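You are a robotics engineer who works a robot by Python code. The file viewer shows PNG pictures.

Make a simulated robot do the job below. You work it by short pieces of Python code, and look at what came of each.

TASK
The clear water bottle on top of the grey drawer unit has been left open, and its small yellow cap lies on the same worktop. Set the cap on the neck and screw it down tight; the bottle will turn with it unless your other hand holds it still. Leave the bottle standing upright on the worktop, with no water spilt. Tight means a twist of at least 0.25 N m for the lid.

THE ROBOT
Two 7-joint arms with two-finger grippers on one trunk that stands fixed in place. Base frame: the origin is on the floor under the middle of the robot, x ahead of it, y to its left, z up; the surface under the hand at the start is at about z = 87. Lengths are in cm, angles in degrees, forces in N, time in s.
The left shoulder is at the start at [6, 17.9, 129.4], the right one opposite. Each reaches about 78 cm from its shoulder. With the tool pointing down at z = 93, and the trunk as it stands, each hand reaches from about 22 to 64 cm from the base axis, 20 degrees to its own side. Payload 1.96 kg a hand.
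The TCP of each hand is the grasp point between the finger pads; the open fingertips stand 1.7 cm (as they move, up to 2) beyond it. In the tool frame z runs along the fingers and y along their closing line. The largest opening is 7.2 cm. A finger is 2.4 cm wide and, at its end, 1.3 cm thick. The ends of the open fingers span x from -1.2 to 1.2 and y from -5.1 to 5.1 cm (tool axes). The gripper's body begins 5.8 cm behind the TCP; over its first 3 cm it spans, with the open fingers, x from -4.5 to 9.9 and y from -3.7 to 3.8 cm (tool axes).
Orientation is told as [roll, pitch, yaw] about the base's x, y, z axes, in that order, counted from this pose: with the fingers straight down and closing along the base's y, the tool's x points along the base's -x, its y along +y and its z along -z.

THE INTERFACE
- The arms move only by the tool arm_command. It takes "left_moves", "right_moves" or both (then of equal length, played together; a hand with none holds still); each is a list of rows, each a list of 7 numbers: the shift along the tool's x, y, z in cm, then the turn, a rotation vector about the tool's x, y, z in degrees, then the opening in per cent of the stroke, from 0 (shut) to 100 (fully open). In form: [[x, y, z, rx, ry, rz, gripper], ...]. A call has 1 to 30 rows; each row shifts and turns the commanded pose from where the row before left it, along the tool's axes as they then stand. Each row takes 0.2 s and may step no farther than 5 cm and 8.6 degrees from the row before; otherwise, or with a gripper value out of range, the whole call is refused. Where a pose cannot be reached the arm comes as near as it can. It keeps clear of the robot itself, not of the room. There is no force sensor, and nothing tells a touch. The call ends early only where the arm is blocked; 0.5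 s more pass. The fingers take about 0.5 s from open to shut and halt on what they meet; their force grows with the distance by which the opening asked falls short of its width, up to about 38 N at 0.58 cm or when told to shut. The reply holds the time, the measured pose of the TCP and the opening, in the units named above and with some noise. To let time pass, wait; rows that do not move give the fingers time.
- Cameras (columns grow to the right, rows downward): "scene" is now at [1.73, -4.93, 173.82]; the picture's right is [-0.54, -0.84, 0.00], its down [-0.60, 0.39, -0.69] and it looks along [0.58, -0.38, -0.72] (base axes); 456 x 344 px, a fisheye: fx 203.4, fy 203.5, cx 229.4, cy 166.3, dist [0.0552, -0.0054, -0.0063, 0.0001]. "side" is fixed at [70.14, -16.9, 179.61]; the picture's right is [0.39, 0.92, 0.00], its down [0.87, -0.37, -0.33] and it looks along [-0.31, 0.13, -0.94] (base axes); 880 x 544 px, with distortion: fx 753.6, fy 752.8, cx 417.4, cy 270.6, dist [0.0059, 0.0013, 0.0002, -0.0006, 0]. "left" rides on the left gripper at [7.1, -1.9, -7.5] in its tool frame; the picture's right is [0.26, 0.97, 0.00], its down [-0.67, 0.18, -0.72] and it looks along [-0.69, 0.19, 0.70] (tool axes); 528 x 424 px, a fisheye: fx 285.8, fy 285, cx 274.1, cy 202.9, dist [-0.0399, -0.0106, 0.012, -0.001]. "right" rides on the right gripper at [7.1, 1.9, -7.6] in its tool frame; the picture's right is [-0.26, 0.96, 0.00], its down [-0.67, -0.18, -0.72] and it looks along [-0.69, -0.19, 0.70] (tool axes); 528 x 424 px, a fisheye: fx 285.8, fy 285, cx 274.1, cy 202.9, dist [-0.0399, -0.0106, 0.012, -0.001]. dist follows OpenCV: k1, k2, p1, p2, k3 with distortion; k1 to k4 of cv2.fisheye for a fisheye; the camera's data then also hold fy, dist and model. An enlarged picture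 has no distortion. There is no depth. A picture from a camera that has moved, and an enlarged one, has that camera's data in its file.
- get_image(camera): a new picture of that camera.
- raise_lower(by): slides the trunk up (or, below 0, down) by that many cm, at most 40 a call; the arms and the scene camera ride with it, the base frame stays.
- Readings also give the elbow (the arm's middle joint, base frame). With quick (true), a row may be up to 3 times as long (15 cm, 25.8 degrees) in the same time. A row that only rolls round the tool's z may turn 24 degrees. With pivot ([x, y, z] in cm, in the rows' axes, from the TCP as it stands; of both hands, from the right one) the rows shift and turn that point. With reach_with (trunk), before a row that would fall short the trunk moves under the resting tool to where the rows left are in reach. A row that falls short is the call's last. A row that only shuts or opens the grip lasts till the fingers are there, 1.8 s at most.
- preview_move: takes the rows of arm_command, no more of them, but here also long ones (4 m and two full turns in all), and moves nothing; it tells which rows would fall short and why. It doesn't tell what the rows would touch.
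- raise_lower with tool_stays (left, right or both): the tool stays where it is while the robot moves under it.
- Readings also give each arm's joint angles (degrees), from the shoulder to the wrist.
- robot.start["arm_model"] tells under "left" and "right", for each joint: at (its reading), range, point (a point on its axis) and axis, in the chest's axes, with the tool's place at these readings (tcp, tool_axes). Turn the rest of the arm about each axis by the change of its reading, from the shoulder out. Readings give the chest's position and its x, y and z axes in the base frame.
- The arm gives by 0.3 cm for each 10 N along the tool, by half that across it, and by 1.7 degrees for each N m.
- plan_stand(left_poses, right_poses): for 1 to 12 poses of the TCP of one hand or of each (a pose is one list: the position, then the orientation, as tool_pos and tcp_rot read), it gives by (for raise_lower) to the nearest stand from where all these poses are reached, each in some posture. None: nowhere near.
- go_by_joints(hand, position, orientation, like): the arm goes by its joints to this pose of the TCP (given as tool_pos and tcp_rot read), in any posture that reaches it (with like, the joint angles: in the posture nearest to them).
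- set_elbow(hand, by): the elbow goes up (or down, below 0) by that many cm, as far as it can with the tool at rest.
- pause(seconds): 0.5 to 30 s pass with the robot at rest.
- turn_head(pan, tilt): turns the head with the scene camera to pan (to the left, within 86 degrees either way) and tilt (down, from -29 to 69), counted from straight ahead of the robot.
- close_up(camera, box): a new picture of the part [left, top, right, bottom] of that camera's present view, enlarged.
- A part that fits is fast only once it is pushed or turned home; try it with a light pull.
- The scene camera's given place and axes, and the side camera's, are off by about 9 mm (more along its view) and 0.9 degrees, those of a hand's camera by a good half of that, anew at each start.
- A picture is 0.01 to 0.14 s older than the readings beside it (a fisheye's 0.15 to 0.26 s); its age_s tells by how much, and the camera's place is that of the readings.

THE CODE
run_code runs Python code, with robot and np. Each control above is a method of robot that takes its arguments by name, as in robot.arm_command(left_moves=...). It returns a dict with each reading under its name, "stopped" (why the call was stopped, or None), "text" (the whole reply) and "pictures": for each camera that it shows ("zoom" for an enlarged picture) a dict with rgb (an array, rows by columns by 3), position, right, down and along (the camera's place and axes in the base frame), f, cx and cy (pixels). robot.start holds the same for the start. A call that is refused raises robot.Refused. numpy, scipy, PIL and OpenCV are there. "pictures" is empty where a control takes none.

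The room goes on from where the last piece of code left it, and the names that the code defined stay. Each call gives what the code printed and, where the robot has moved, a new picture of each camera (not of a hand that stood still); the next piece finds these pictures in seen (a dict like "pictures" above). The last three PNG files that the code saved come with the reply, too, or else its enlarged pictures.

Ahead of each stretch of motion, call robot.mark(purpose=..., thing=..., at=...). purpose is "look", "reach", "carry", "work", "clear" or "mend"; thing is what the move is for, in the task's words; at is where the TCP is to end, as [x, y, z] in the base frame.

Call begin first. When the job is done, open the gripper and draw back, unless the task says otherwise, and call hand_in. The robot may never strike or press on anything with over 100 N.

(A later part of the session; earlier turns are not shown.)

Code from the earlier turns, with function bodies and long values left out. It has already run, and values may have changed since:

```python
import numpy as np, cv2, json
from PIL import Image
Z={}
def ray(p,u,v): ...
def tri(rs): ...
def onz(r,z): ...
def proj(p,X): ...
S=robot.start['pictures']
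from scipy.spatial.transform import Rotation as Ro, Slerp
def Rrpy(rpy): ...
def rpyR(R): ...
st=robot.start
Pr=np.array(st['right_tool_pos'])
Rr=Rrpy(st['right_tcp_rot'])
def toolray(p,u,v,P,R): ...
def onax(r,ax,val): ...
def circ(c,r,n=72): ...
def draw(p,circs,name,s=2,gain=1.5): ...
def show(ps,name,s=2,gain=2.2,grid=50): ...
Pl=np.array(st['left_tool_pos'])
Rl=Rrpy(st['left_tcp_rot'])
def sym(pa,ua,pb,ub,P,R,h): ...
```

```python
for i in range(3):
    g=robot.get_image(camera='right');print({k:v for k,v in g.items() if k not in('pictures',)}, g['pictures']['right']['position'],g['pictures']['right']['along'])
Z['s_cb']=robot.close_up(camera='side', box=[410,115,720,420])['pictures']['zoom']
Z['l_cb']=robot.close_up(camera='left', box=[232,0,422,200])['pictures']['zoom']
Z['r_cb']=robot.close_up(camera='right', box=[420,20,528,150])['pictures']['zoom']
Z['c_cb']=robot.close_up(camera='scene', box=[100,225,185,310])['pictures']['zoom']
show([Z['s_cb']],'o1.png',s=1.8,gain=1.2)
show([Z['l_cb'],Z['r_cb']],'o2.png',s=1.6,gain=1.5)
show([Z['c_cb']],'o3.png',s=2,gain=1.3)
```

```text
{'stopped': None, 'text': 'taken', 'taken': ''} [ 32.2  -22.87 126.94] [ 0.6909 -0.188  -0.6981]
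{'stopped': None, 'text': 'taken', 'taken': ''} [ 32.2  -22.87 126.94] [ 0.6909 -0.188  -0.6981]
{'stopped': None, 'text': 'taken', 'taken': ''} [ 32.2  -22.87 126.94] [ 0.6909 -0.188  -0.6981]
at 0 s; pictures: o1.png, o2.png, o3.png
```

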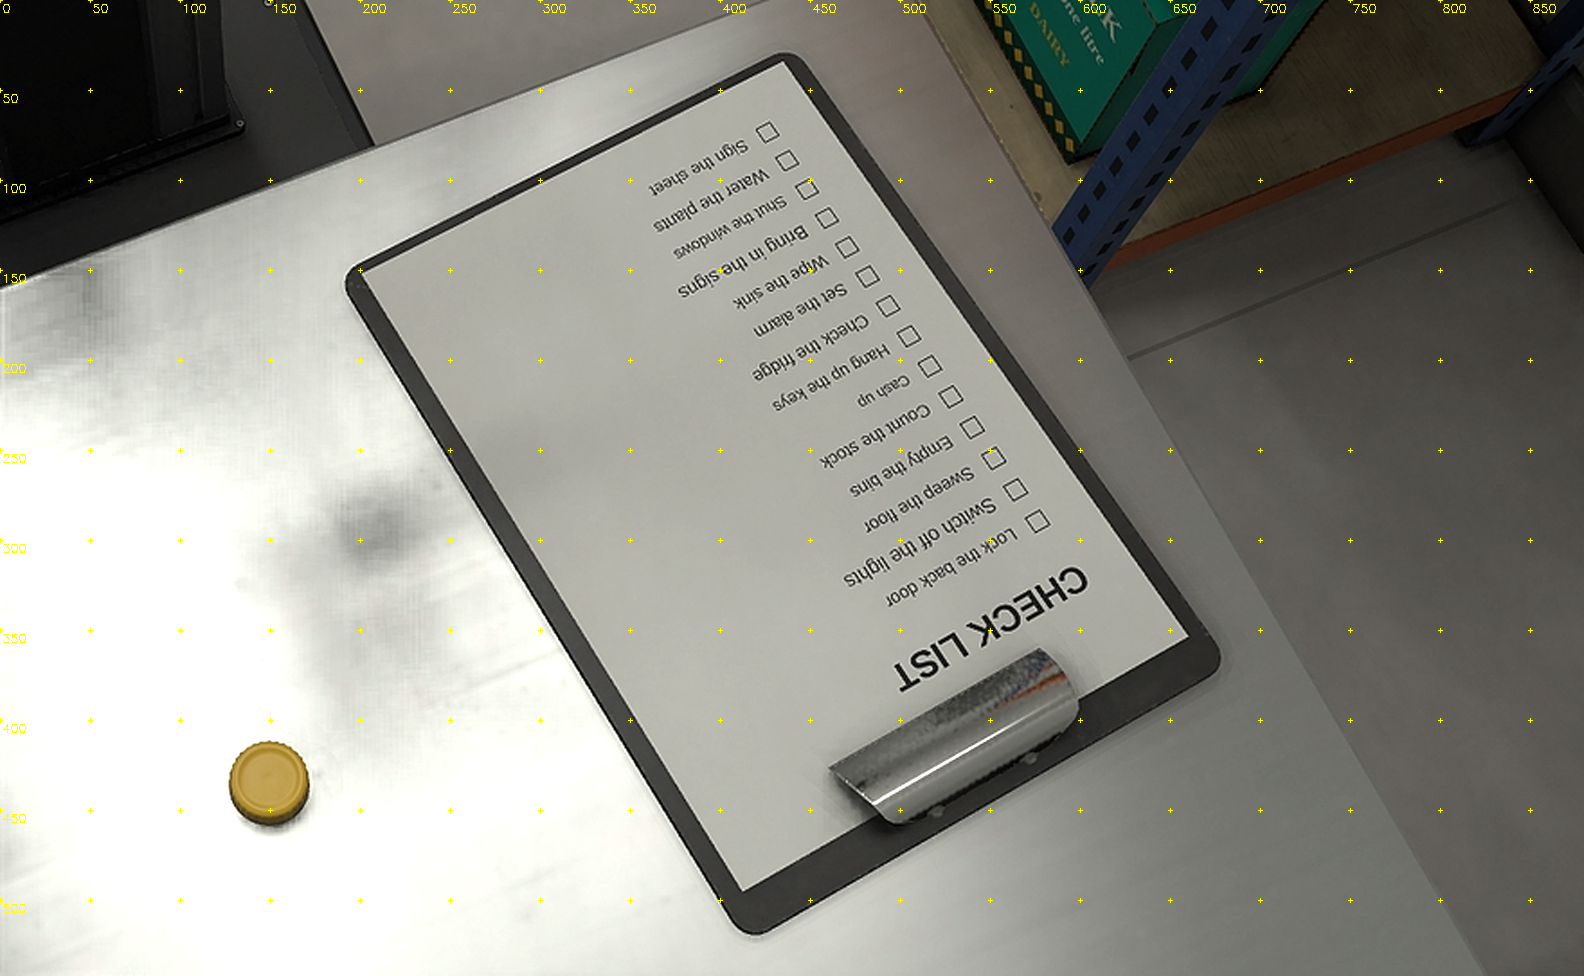

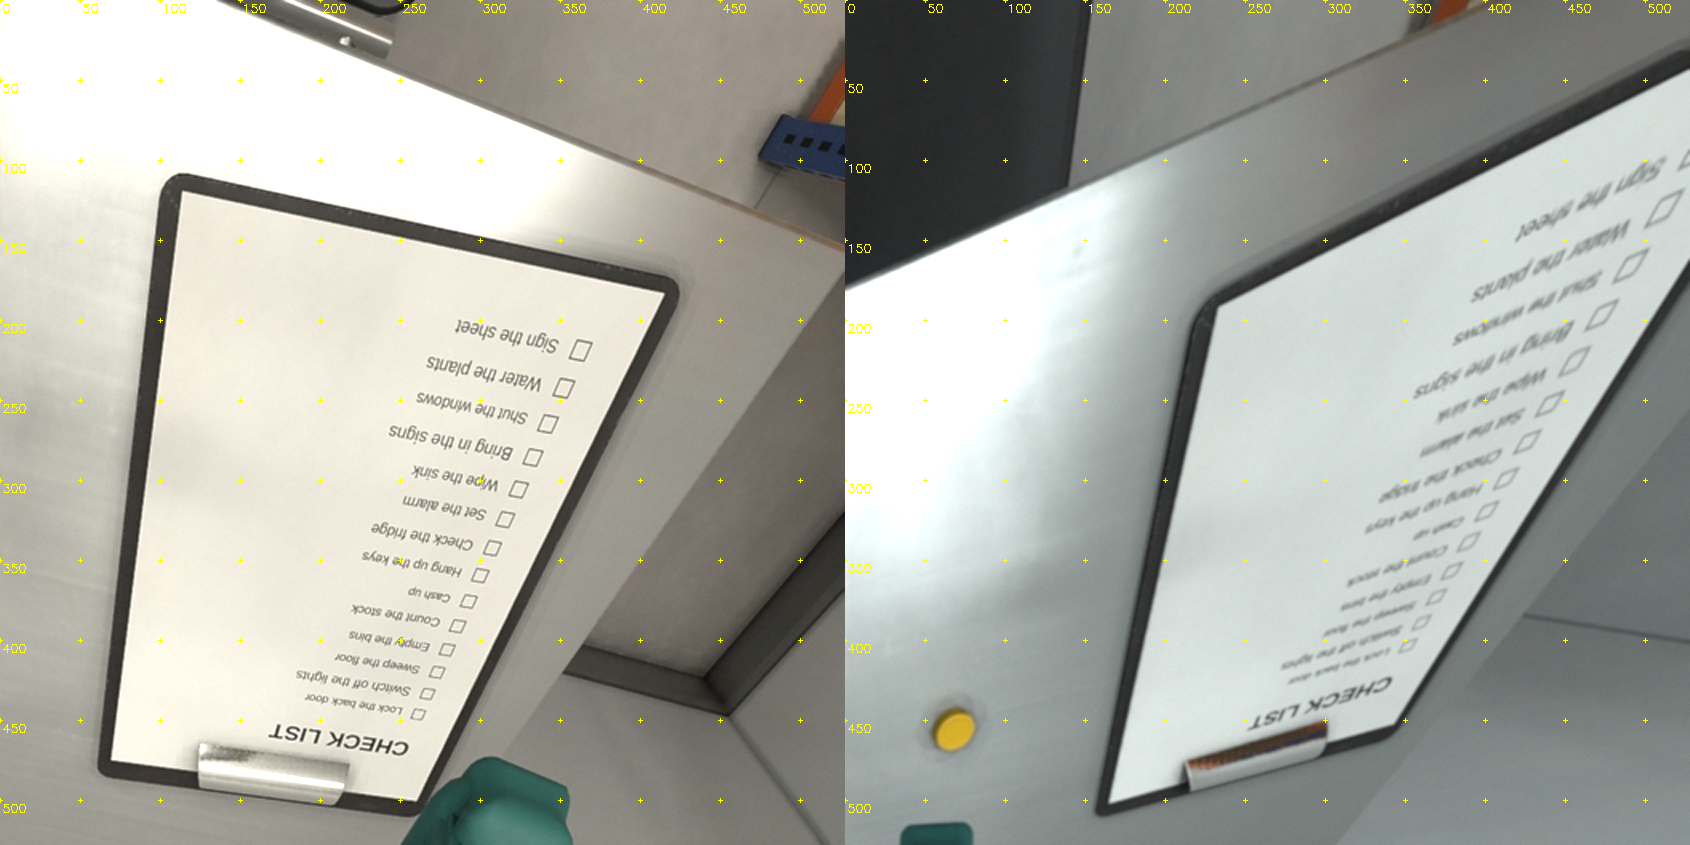

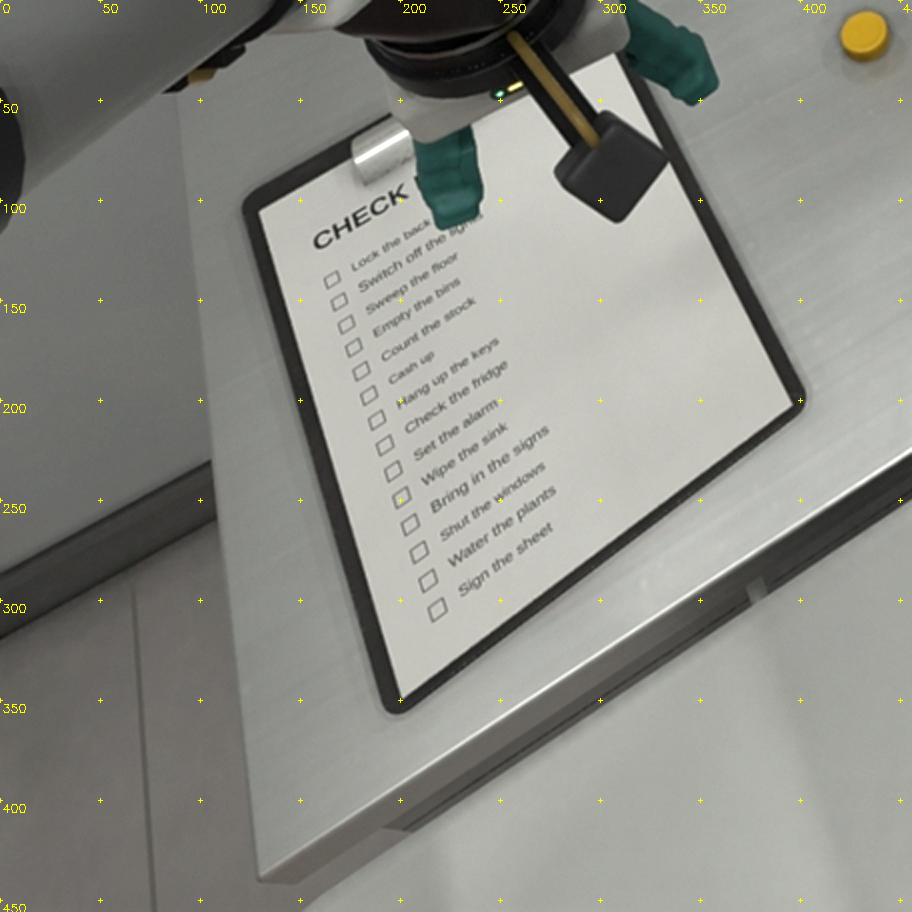

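```python
from scipy.optimize import least_squares
def sc(U,V,s,off=0): return ((U-off+.5)/s-.5,(V+.5)/s-.5)
OBS=[] # (camera, picture, point name, uv, sigma_px)
def add(cam,p,pts,s=1,off=0,sig=1.0):
    for k,uv in pts.items(): OBS.append((cam,p,k,np.array(sc(*uv,s,off)),sig))
add('side',Z['s_cb'],dict(A=(361,273),B=(783,61),C=(1188,636),D=(743,891),c1=(1037.5,521.5),c14=(767.5,132.5),c13=(787,160.5),c8=(888,306)),1.8,sig=.7)
add('left',Z['l_cb'],dict(A=(182,191),B=(665,293),C=(417,801),D=(111,762),c1=(418,714),c14=(581,350),c13=(564,388),c8=(492.5,548)),1.6,sig=.7)
add('right',Z['r_cb'],dict(A=(1217,307),C=(1394,725),D=(1109,804),c1=(1407.5,646),c13=(1663,209),c8=(1505.5,479)),1.6,845,sig=1)
add('scene',Z['c_cb'],dict(A=(793,404),B=(402,697),C=(259,212),c1=(332,280),c14=(437.5,609),c13=(428,580.5),c8=(385,444.5)),2,sig=.7)
add('side',Z['side_c'],dict(cap=(449,260)),sig=2);add('scene',Z['scene'],dict(cap=(258,345.5)),sig=1)
add('left',Z['left_c'],dict(cap=(283,297)),sig=2);add('right',Z['right_c'],dict(cap=(245,298)),sig=2)
add('side',Z['side_b'],dict(mouth=(435,235)),sig=2);add('scene',Z['scene_b'],dict(mouth=(198.5,107)),sig=1);add('left',Z['left_b'],dict(mouth=(205.5,398)),sig=1.5)
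CAMS=['side','scene','left','right']
def fix(p,e):
    B=np.array([p['right'],p['down'],p['along']]).T
    u,_,vt=np.linalg.svd(B);B=u@vt
    B2=B@Ro.from_rotvec(np.radians(e[3:])).as_matrix()
    q=dict(p);q['position']=np.array(p['position'])+B@e[:3];q['right'],q['down'],q['along']=B2.T
    return q
# finger points: (camera, picture, geometry name, sign x, sign y, P, R, uv, sigma)
FO=[]
def addf(cam,p,g,sx,sy,P,R,uv,sig=3): FO.append((cam,p,g,sx,sy,np.array(P),R,np.array(uv,float),sig))
def tcp_from_cam(p,hand,R): return p['position']-R@np.array([7.1,1.9,-7.6] if hand=='right' else [7.1,-1.9,-7.5])
Pr0=tcp_from_cam(S['right'],'right',Rr);Pl0=tcp_from_cam(S['left'],'left',Rl);print(Pr0,Pr,Pl0,Pl)
for cam,a,b,P,R,d in (('right','rf1','rf2',Pr0,Rr,[(333,343),(130,360),(406,424),(136,446),(190,113),(298,78)]),('left','lf1','lf2',Pl0,Rl,[(370,350),(207,330),(366,436),(136,413),(218,78),(365,109)])):
    addf(cam,Z[a],'pad',1,-1,P,R,d[0]);addf(cam,Z[b],'pad',1,1,P,R,d[1]);addf(cam,Z[a],'pad',-1,-1,P,R,d[2]);addf(cam,Z[b],'pad',-1,1,P,R,d[3])
    addf(cam,Z[a],'tip',1,-1,P,R,d[4],5);addf(cam,Z[b],'tip',1,1,P,R,d[5],5)
G0={'pad':np.array([.75,2.8,-2.3]),'tip':np.array([1.15,5.05,1.0])};GS={'pad':np.array([.5,1,2]),'tip':np.array([.1,.1,.3])}
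def solve(verbose=True,extra=None):
    names=sorted({o[2] for o in OBS});gn=sorted(G0)
    X0={n:tri([ray(o[1],*o[3]) for o in OBS if o[2]==n])[0] for n in names}
    x0=np.r_[np.zeros(24),np.concatenate([X0[n] for n in names]),np.concatenate([G0[g] for g in gn])]
    def un(x): return {c:x[6*i:6*i+6] for i,c in enumerate(CAMS)},{n:x[24+3*i:27+3*i] for i,n in enumerate(names)},{g:x[24+3*len(names)+3*i:27+3*len(names)+3*i] for i,g in enumerate(gn)}
    def res(x):
        E,X,G=un(x);r=[]
        for c,p,n,uv,sg in OBS: r+=list((proj(fix(p,E[c]),X[n])-uv)/sg)
        for c,p,g,sx,sy,P,R,uv,sg in FO: r+=list((proj(fix(p,E[c]),P+R@(G[g]*[sx,sy,1]))-uv)/sg)
        for c in CAMS:
            k=1 if c in('side','scene') else .55
            r+=list(E[c]/(k*np.array([.5,.5,.9,.6,.6,.6])))
        for g in gn: r+=list((G[g]-G0[g])/GS[g])
        zs=np.array([X[n][2] for n in names if n in('A','B','C','D','c1','c14','c13','c8')]);r+=list((zs-zs.mean())/.03)
        if extra: r+=list(extra(E,X,G))
        return np.array(r)
    s=least_squares(res,x0,loss='soft_l1',f_scale=2)
    E,X,G=un(s.x);sd=un(np.sqrt(np.diag(np.linalg.inv(s.jac.T@s.jac))))
    if verbose:
        print('cost',s.cost,len(s.fun),len(s.x))
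        for c in CAMS: print(c,E[c].round(2),sd[0][c].round(2))
        for n in names: print(n,X[n].round(2),sd[1][n].round(2))
        for g in gn: print(g,G[g].round(2),sd[2][g].round(2))
        print('worst',[(OBS[i//2][0],OBS[i//2][2],round(s.fun[i],1)) for i in np.argsort(-abs(s.fun[:2*len(OBS)]))[:6]])
        print('fingers',s.fun[2*len(OBS):2*len(OBS)+2*len(FO)].round(1))
    return E,X,G
E,X,G=solve()
print(np.linalg.norm(X['A']-X['B']),np.linalg.norm(X['A']-X['D']),np.linalg.norm(X['C']-X['B']),np.linalg.norm(X['C']-X['D']))
```

```text
[ 39.28339777 -24.78236577 119.32761974] [ 39.27 -24.88 119.15] [ 33.91357231   3.11236607 121.64761959] [ 34.03   3.08 121.68]
cost 72.34768168654087 134 60
side [-0.1   0.22 -0.1   0.11  0.56  0.12] [0.26 0.38 0.41 0.23 0.17 0.19]
scene [ 0.34 -0.24 -0.96  1.    0.14 -0.8 ] [0.32 0.41 0.38 0.26 0.22 0.17]
left [ 0.13  0.18  0.15 -0.08 -0.21 -0.46] [0.04 0.14 0.21 0.17 0.2  0.15]
right [ 0.18 -0.23  0.48  0.32  0.14 -0.6 ] [0.03 0.14 0.21 0.17 0.15 0.14]
A [31.91  2.12 87.02] [0.17 0.12 0.39]
B [29.77 23.14 87.03] [0.19 0.25 0.39]
C [59.49 26.27 87.03] [0.29 0.28 0.39]
D [61.68  5.23 87.03] [0.29 0.17 0.39]
c1 [52.83 23.06 87.02] [0.26 0.26 0.39]
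c13 [34.13 21.12 87.04] [0.19 0.23 0.39]
c14 [32.62 20.94 87.02] [0.19 0.23 0.39]
c8 [42.02 21.87 87.01] [0.22 0.24 0.39]
cap [50.56 -9.91 87.68] [0.23 0.1  0.38]
mouth [ 64.71 -14.39 107.77] [0.28 0.12 0.3 ]
pad [ 0.71  2.7  -2.23] [0.02 0.05 0.19]
tip [1.16 5.11 0.93] [0.07 0.09 0.2 ]
worst [('right', 'c8', np.float64(-20.4)), ('right', 'c8', np.float64(10.6)), ('side', 'c8', np.float64(1.6)), ('right', 'c13', np.float64(1.4)), ('left', 'c8', np.float64(-1.2)), ('left', 'c8', np.float64(1.1))]
fingers [ 0.3  0.3 -0.1 -0.3 -0.1  0.4  0.1 -0.3 -0.   0.2 -0.4 -0.3  0.1  0.2
 -0.2 -0.6 -0.2  0.6  0.5 -0.2 -0.   0.2  0.   0. ]
21.128345554741305 29.93685827906091 29.883516020833405 21.157898781507757
at 0 s; pictures: none, as the robot has not moved
```

```python
OBS[:]=[o for o in OBS if not(o[0]=='right' and o[2]=='c8')]
add('right',Z['r_cb'],dict(c8=(1527.5,442)),1.6,845)
E,X,G=solve()
print(np.linalg.norm(X['A']-X['B']),np.linalg.norm(X['A']-X['D']),np.linalg.norm(X['C']-X['B']),np.linalg.norm(X['C']-X['D']))
def a4(E,X,G): return [(np.linalg.norm(X['A']-X['B'])-21)/.05,(np.linalg.norm(X['A']-X['D'])-29.7)/.05,(np.linalg.norm(X['C']-X['B'])-29.7)/.05,(np.linalg.norm(X['C']-X['D'])-21)/.05]
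E2,X2,G2=solve(extra=a4)
M=X['mouth']
cs=[((M[0],M[1],M[2]),1.3,(255,0,0)),((M[0],M[1],M[2]-1.4),1.6,(255,0,0)),((M[0],M[1],99),3.2,(0,255,0)),((M[0],M[1],93),3.2,(255,0,255)),((M[0],M[1],87.5),3.0,(255,255,0))]
draw(fix(Z['scene_b'],E['scene']),cs,'o1.png');draw(fix(Z['side_b'],E['side']),cs,'o2.png',s=1.5,gain=1.2);draw(fix(Z['left_b'],E['left']),cs,'o3.png',gain=2)
```

```text
cost 12.98704668843856 134 60
side [-0.09  0.28 -0.2   0.12  0.54  0.08] [0.26 0.39 0.41 0.23 0.17 0.18]
scene [ 0.38 -0.26 -1.04  1.01  0.13 -0.83] [0.32 0.41 0.38 0.26 0.22 0.17]
left [ 0.13  0.17  0.13 -0.1  -0.2  -0.5 ] [0.04 0.14 0.21 0.16 0.2  0.15]
right [ 0.2  -0.24  0.47  0.29  0.05 -0.58] [0.03 0.14 0.21 0.17 0.15 0.13]
A [31.92  2.1  86.98] [0.17 0.12 0.39]
B [29.76 23.14 86.98] [0.19 0.25 0.39]
C [59.52 26.29 86.98] [0.3  0.28 0.39]
D [61.73  5.23 86.99] [0.29 0.17 0.39]
c1 [52.86 23.07 86.98] [0.26 0.26 0.39]
c13 [34.16 21.11 86.98] [0.19 0.23 0.39]
c14 [32.61 20.94 86.98] [0.19 0.23 0.39]
c8 [41.94 21.93 86.99] [0.21 0.24 0.39]
cap [50.6  -9.94 87.63] [0.23 0.1  0.38]
mouth [ 64.78 -14.41 107.75] [0.28 0.12 0.3 ]
pad [ 0.71  2.7  -2.22] [0.02 0.05 0.19]
tip [1.17 5.11 0.93] [0.07 0.09 0.2 ]
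worst [('right', 'C', np.float64(-0.9)), ('right', 'A', np.float64(0.8)), ('left', 'D', np.float64(-0.7)), ('left', 'c1', np.float64(0.6)), ('side', 'D', np.float64(0.6)), ('scene', 'B', np.float64(0.5))]
fingers [ 0.2  0.4 -0.1 -0.3 -0.1  0.4  0.1 -0.3  0.1  0.3 -0.4 -0.4  0.1  0.1
 -0.2 -0.6 -0.2  0.6  0.4 -0.2  0.   0.2  0.1  0.1]
21.156104936541375 29.974076202123715 29.932741871816013 21.178622575075877
cost 13.993739124893512 138 60
side [-0.15  0.19  0.23  0.2   0.51  0.09] [0.26 0.37 0.25 0.22 0.16 0.19]
scene [ 0.25 -0.22 -0.79  1.02  0.18 -0.86] [0.3  0.41 0.32 0.25 0.22 0.17]
left [ 0.15  0.19  0.04 -0.09 -0.32 -0.55] [0.03 0.14 0.2  0.16 0.18 0.14]
right [ 0.19 -0.23  0.37  0.33  0.09 -0.55] [0.03 0.14 0.2  0.17 0.15 0.13]
A [31.85  1.98 87.38] [0.17 0.09 0.23]
B [29.7  22.87 87.39] [0.19 0.1  0.23]
C [59.23 25.98 87.38] [0.2  0.13 0.23]
D [61.41  5.08 87.39] [0.18 0.13 0.23]
c1 [52.62 22.79 87.38] [0.19 0.12 0.23]
c13 [34.06 20.85 87.39] [0.19 0.1  0.23]
c14 [32.53 20.68 87.38] [0.19 0.1  0.23]
c8 [41.79 21.65 87.39] [0.19 0.1  0.23]
cap [50.39 -9.97 88.02] [0.17 0.1  0.23]
mouth [ 64.49 -14.39 108.  ] [0.18 0.12 0.23]
pad [ 0.72  2.73 -2.25] [0.02 0.05 0.19]
tip [1.17 5.16 0.94] [0.07 0.09 0.2 ]
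worst [('right', 'A', np.float64(1.1)), ('right', 'C', np.float64(-0.9)), ('left', 'A', np.float64(-0.9)), ('left', 'D', np.float64(-0.9)), ('left', 'c1', np.float64(0.7)), ('right', 'D', np.float64(0.5))]
fingers [ 0.2  0.4 -0.2 -0.4 -0.1  0.5  0.1 -0.4  0.   0.3 -0.5 -0.4  0.1  0.
 -0.3 -0.5 -0.1  0.4  0.4 -0.1  0.2  0.2  0.2  0.1]
at 0 s; pictures: o1.png, o2.png, o3.png
```

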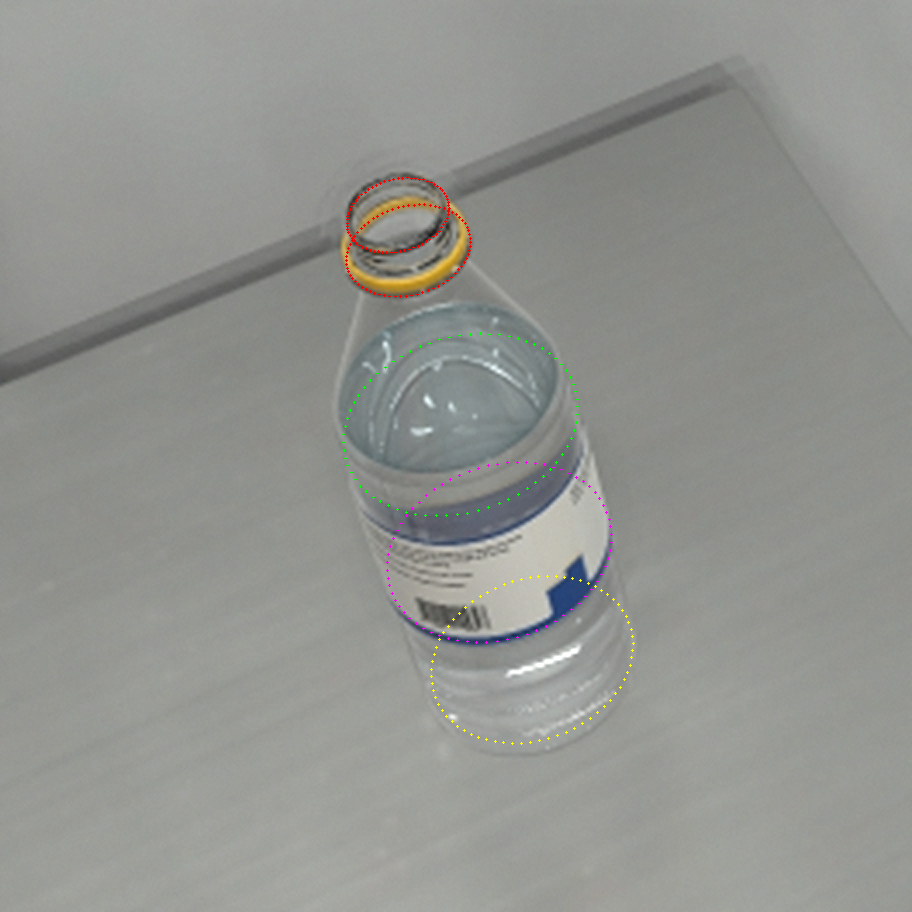

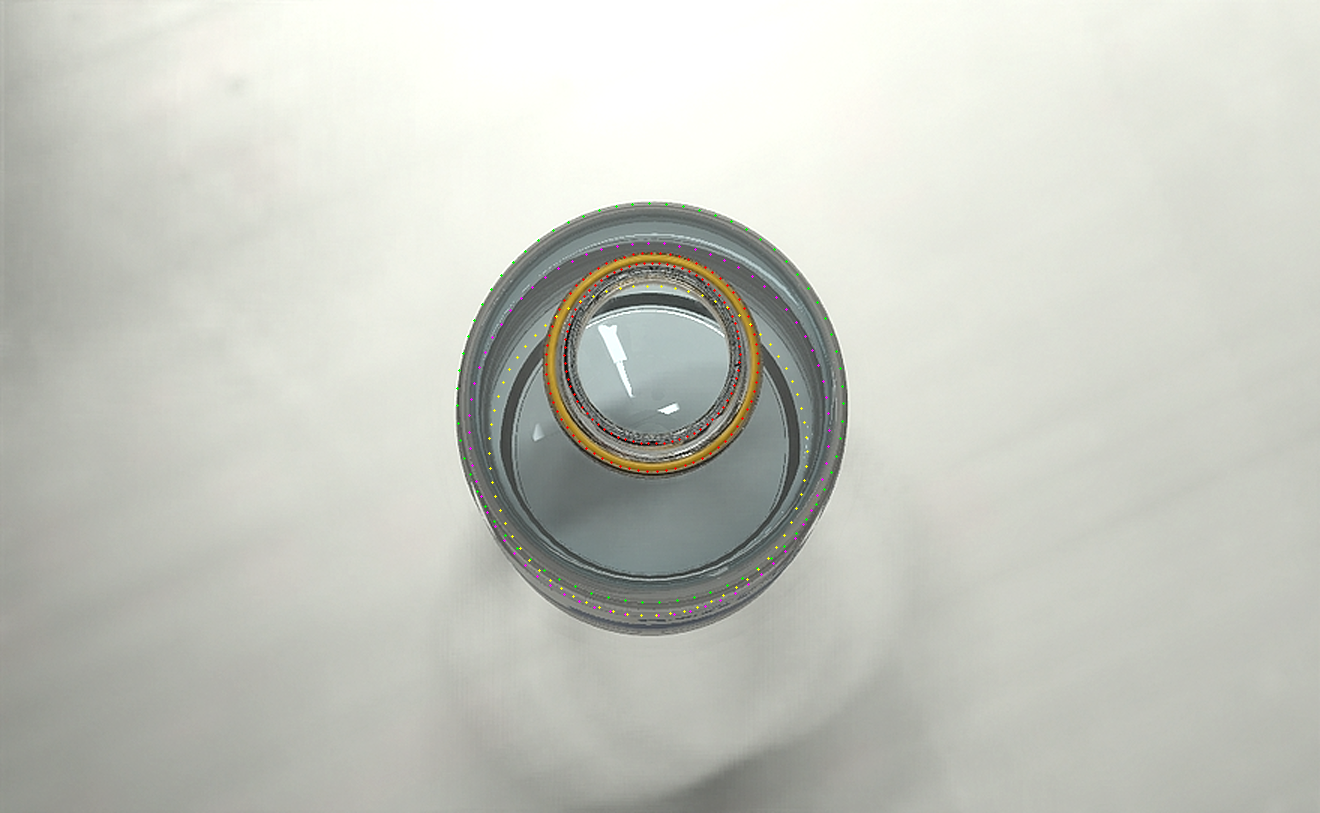

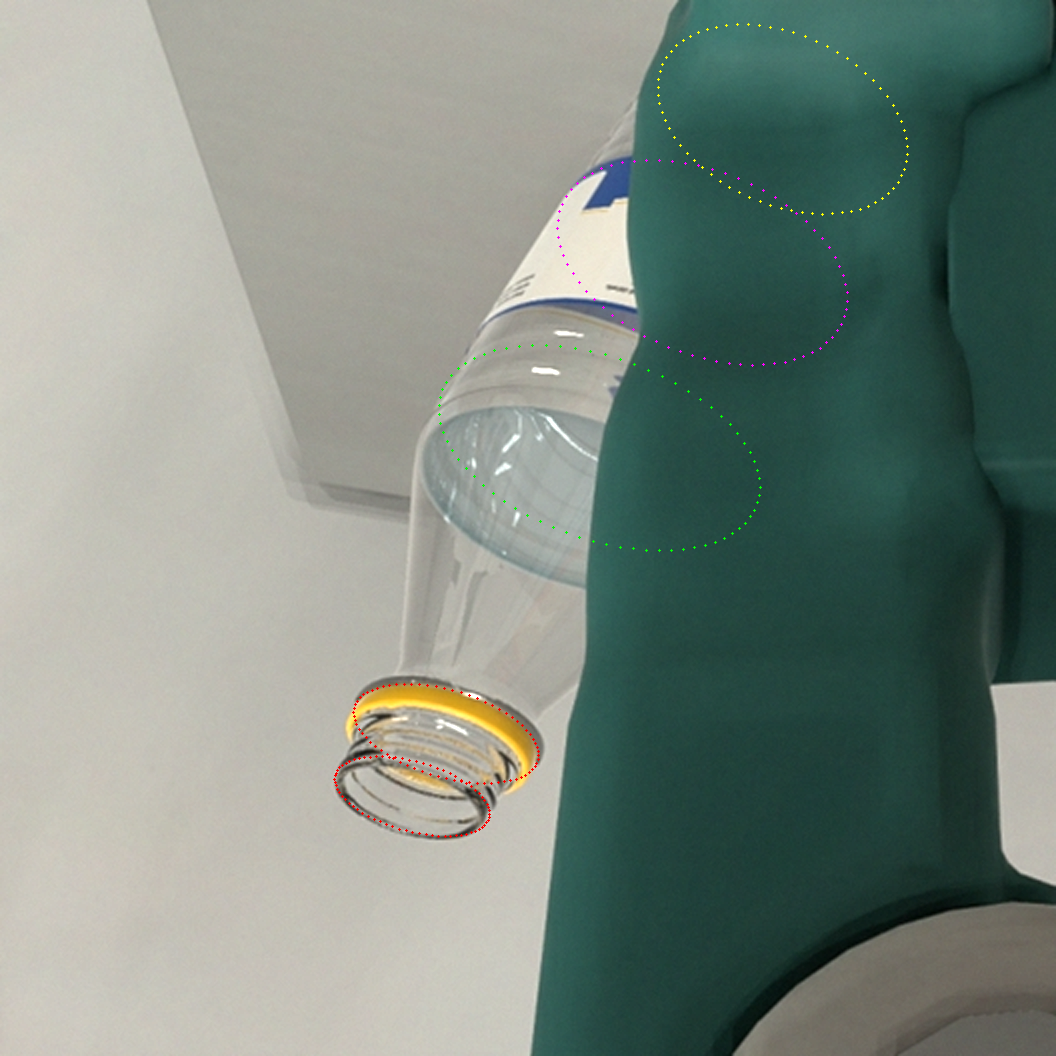

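```python
CMD={'left':[np.array([33.97,3.1,121.66]),Rrpy([0,0.05,0.05]),100.],'right':[np.array([39.28,-24.83,119.24]),Rrpy([0,0.05,-0.05]),100.]}
def ease(n,a=0.25):
    t=(np.arange(n)+.5)/n;v=np.minimum(1,np.minimum(t,1-t)/a) if a>0 else np.ones(n)
    s=np.cumsum(v);return s/s[-1]
def path(hand,P,R=None,g=None,n=10,via=None,a=.25,rot=None,start=None):
    """poses from the commanded pose to (P,R); via = Bezier control points; rot = turn about base z in degrees"""
    P0,Rr0,g0=start or CMD[hand];P=np.array(P,float);g=g0 if g is None else g
    cp=[P0]+[np.array(v,float) for v in (via or [])]+[P]
    def bez(t):
        q=list(cp)
        while len(q)>1: q=[q[i]*(1-t)+q[i+1]*t for i in range(len(q)-1)]
        return q[0]
    T=np.linspace(0,1,200);B=np.array([bez(t) for t in T]);L=np.r_[0,np.cumsum(np.linalg.norm(np.diff(B,axis=0),axis=1))]
    out=[]
    for s in ease(n,a):
        t=np.interp(s*L[-1],L,T) if L[-1]>1e-6 else s
        if rot is not None: Rk=Ro.from_euler('z',rot*s,degrees=True).as_matrix()@Rr0
        elif R is None: Rk=Rr0
        else: Rk=Rr0@Ro.from_rotvec(Ro.from_matrix(Rr0.T@R).as_rotvec()*s).as_matrix()
        out.append([bez(t),Rk,g0+(g-g0)*s])
    return out
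def rows(hand,poses,start=None):
    P,R,_=start or CMD[hand];out=[]
    for Pk,Rk,g in poses:
        d=R.T@(Pk-P);w=np.degrees(Ro.from_matrix(R.T@Rk).as_rotvec())
        out.append([round(float(x),4) for x in (*d,*w,g)]);P,R=Pk,Rk
    return out
LOG=[]
def go(left=None,right=None,preview=False,**kw):
    n=max(len(left or []),len(right or []));a={}
    for h,ps in (('left',left),('right',right)):
        if ps: a[h+'_moves']=rows(h,ps+[ps[-1]]*(n-len(ps)))
    if preview:
        for k,v in a.items(): v=np.array(v);print(k,len(v),'max step',np.linalg.norm(v[:,:3],axis=1).max().round(2),np.linalg.norm(v[:,3:6],axis=1).max().round(2))
        r=robot.preview_move(**a);print(r['text']);return r
    r=robot.arm_command(**a,**kw)
    for h,ps in (('left',left),('right',right)):
        if ps: CMD[h]=list(ps[-1])
    LOG.append(r);rep(r);return r
def rep(r):
    print('t',r['t'],'stopped',r['stopped'],'chest',r.get('chest position'))
    for h in('left','right'):
        P=np.array(r[h+'_tool_pos']);R=Rrpy(r[h+'_tcp_rot'])
        print(h,P,r[h+'_tcp_rot'],'w',r[h+'_grip_width'],'| err',(P-CMD[h][0]).round(2),np.degrees(Ro.from_matrix(R@CMD[h][1].T).as_rotvec()).round(2),'| j',r[h+'_joint angles'])
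def RL(th,psi): return Rrpy([0,-(90-th),psi])
pr=path('right',[50.4,-9.97,93.5],rot=80,g=70,n=15,via=[[49,-12,110]])
pl=path('left',[42,4,104],RL(55,-30),n=15)
go(pl,pr,preview=True)
print(robot.plan_stand(left_poses=[[58.1,-10.7,98,0,-78,-30],[64.15,-14.2,97.3,0,-78,-30],[51.7,-9.8,97.3,0,-78,-30]],right_poses=[[50.4,-10,89,0,0,80],[52,-10,112,0,0,175],[52,-10,108.5,0,0,-150]])['text'])
```

```text
left_moves 15 max step 1.72 4.07
right_moves 15 max step 2.92 7.1
every row is in reach
by: -10.0
at 0 s; pictures: scene, side
```

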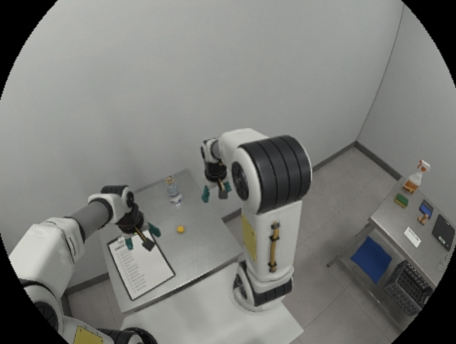

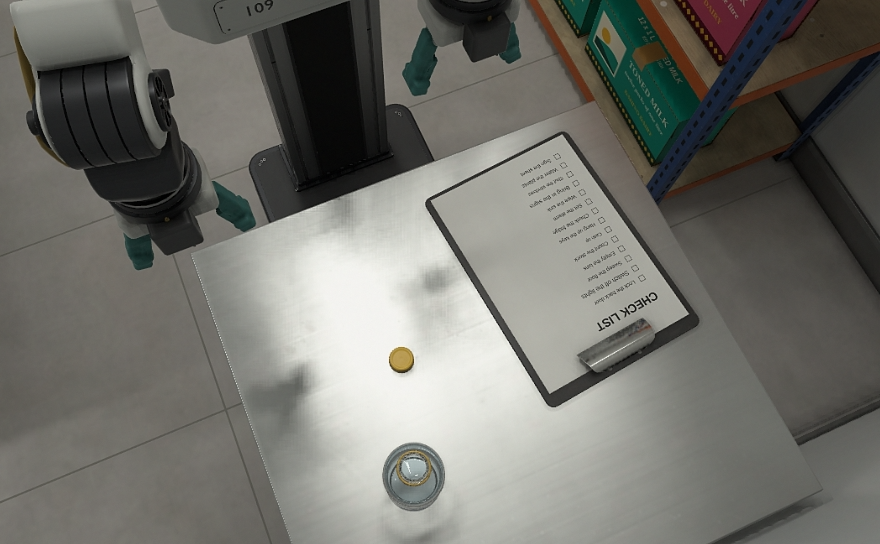

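```python
def RD(y): return Rrpy([0,0,y])
def seqprev(L,Rr_):
    L=[[np.array(p,float),R,100] for p,R in L];Rr_=[[np.array(p,float),R,100] for p,R in Rr_]
    return go(L,Rr_,preview=True)
W=[52,-10]
Ls=[([42,4,104],RL(55,-30)),([42,4,104],RL(55,-30)),([42,4,104],RL(55,-30)),([58.1,-10.7,98.5],RL(12,-30)),([64.15,-14.2,97.3],RL(12,-30))]+[([51.7,-9.8,97.3],RL(12,-30))]*7
Rs=[([50.4,-10,93.5],RD(80)),([50.4,-10,89],RD(80)),([49,-22,110],RD(130)),([49,-22,112],RD(170)),([49,-22,112],RD(170)),([49,-22,112],RD(170)),(W+[111.5],RD(170)),(W+[108.8],RD(170)),(W+[108.8],RD(90)),(W+[108.8],RD(0)),(W+[108.8],RD(-90)),(W+[108.5],RD(-150))]
seqprev(Ls,Rs)
for lp in ([58.1,-10.7,98,0,-78,-30],[64.15,-14.2,97.3,0,-78,-30],[51.7,-9.8,97.3,0,-78,-30]): print(lp,robot.plan_stand(left_poses=[lp])['text'])
for rp in [[50.4,-10,89,0,0,80],[52,-10,112,0,0,175],[52,-10,108.5,0,0,-150]]: print(rp,robot.plan_stand(right_poses=[rp])['text'])
```

```text
left_moves 12 max step 22.48 45.86
right_moves 12 max step 31.72 90.0
every row is in reach
[58.1, -10.7, 98, 0, -78, -30] by: -10.0
[64.15, -14.2, 97.3, 0, -78, -30] by: -30.0
[51.7, -9.8, 97.3, 0, -78, -30] by: 0.0
[50.4, -10, 89, 0, 0, 80] by: -10.0
[52, -10, 112, 0, 0, 175] by: 0.0
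[52, -10, 108.5, 0, 0, -150] by: 0.0
at 0 s; pictures: scene, side
```

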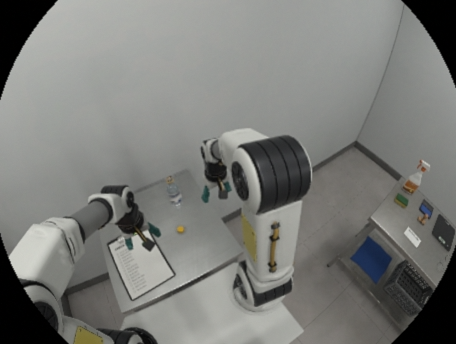

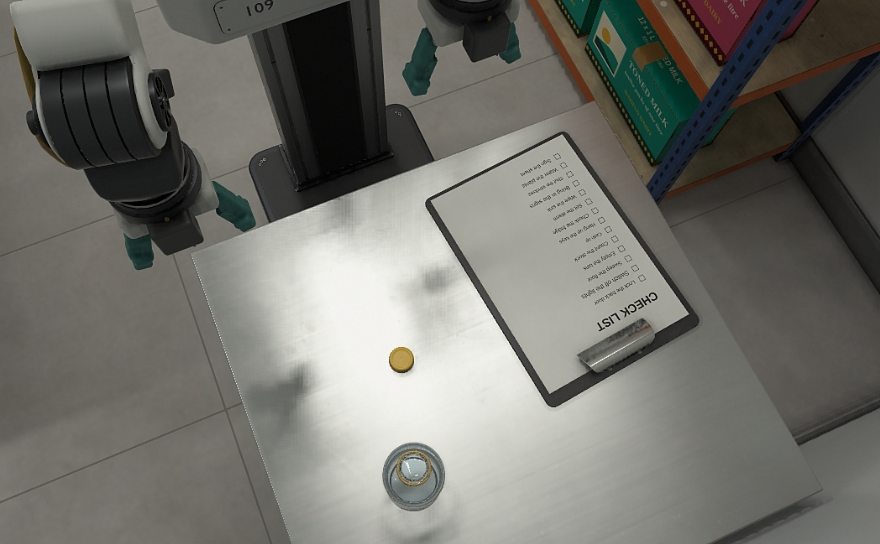

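```python
robot.mark(purpose='reach',thing='yellow cap',at=[50.4,-10,89])
r=go(pl,pr)
print(r['text']);print(r['pictures'].keys())
```

```text
t 4.4 stopped None chest [0.3, -0.09, 129.45]
left [ 41.72   4.29 104.13] [-0.1, -34.9, -30.0] w 7.19 | err [-0.28  0.29  0.13] [-0.02  0.13 -0.06] | j [-12.5, 34.2, 4.8, 134.8, -14.1, -23.6, 0.2]
right [50.03 -9.97 93.77] [-0.1, 0.2, 79.9] w 5.04 | err [-0.37  0.    0.27] [-0.17 -0.07 -0.05] | j [0.0, 65.5, 13.4, 85.3, -23.9, 32.0, -53.6]
t: 4.4
left_tool_pos: [41.72, 4.29, 104.13]
left_tcp_rot: [-0.1, -34.9, -30.0]
left_grip_width: 7.19
left_joint angles: [-12.5, 34.2, 4.8, 134.8, -14.1, -23.6, 0.2]
left_elbow: [23.6, 13.7, 149.57]
right_tool_pos: [50.03, -9.97, 93.77]
right_tcp_rot: [-0.1, 0.2, 79.9]
right_grip_width: 5.04
right_joint angles: [0.0, 65.5, 13.4, 85.3, -23.9, 32.0, -53.6]
right_elbow: [31.82, -16.78, 137.49]
left joints allow a turn about the tool's z of: [240.0, -320.0]
right joints allow a turn about the tool's z of: [280.0, -140.0]
trunk travel left (down, up): [-83.9, 15.1]
chest position: [0.3, -0.09, 129.45]
chest axes: [[1.0, 0.0, -0.0021], [0.0, 1.0, 0.0002], [0.0021, -0.0002, 1.0]]
head pan, tilt: [-32.7, 45.9]
dict_keys([])
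at 4 s; pictures: scene, right, left, side
```

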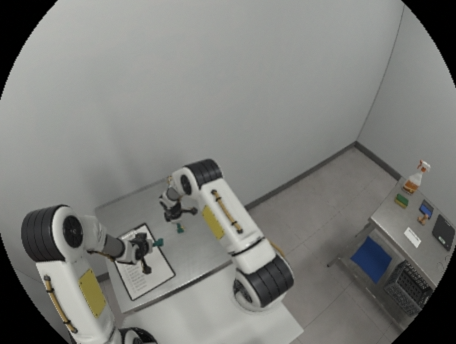

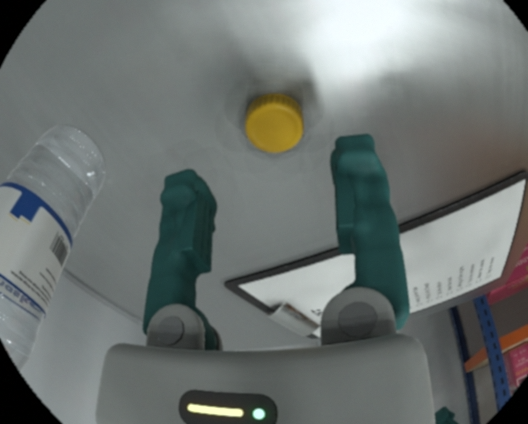

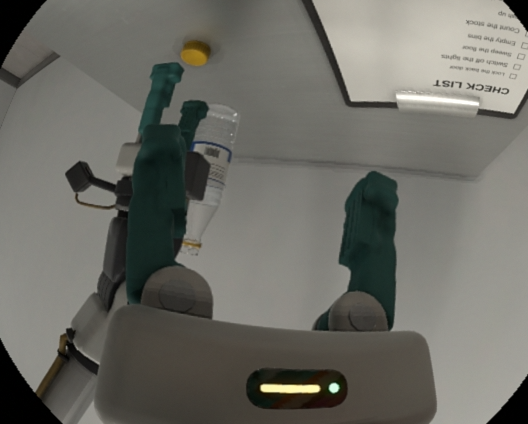

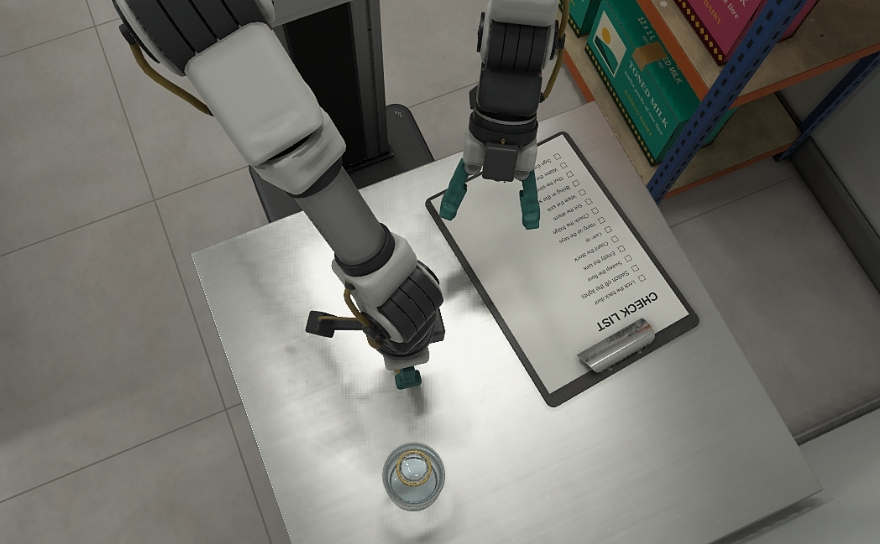

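```python
S1=dict(seen)
def camtcp(p,hand):
    B=np.array([p['right'],p['down'],p['along']]).T
    p0=S[hand];B0=np.array([p0['right'],p0['down'],p0['along']]).T
    s=1 if hand=='right' else -1
    al=np.array([-7.1,-1.9*s,7.18]);al/=np.linalg.norm(al);ri=np.array([-1.9*s,7.1,0]);ri/=np.linalg.norm(ri)
    Bt=np.array([ri,np.cross(al,ri),al]).T
    R=Ro.from_matrix(B@Bt.T).as_matrix()
    return tcp_from_cam(p,hand,R),R
for h in('left','right'):
    for ss in (S,S1):
        P,R=camtcp(ss[h],h);print(h,P.round(2),rpyR(R).round(2))
Z['r1_cap']=robot.close_up(camera='right', box=[229,78,319,168])['pictures']['zoom']
Z['l1_cap']=robot.close_up(camera='left', box=[135,30,245,140])['pictures']['zoom']
Z['r1_cb']=robot.close_up(camera='right', box=[215,150,528,345])['pictures']['zoom']
Z['l1_cb']=robot.close_up(camera='left', box=[300,0,528,130])['pictures']['zoom']
Z['l1_b']=robot.close_up(camera='left', box=[130,95,295,260])['pictures']['zoom']
show([Z['r1_cap'],Z['l1_cap']],'o1.png',s=1.6,gain=1.6)
show([Z['r1_cb'],Z['l1_cb']],'o2.png',s=1.6,gain=1.4)
show([Z['l1_b']],'o3.png',s=2,gain=1.8)
```

```text
left [ 33.91   3.12 121.65] [0.03 0.11 0.1 ]
left [ 41.67   4.1  104.38] [ -0.25 -34.89 -29.78]
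right [ 39.3  -24.8  119.35] [-0.1  -0.03 -0.16]
right [50.15 -9.85 93.88] [-1.000e-02  1.800e-01  7.953e+01]
at 4 s; pictures: o1.png, o2.png, o3.png
```

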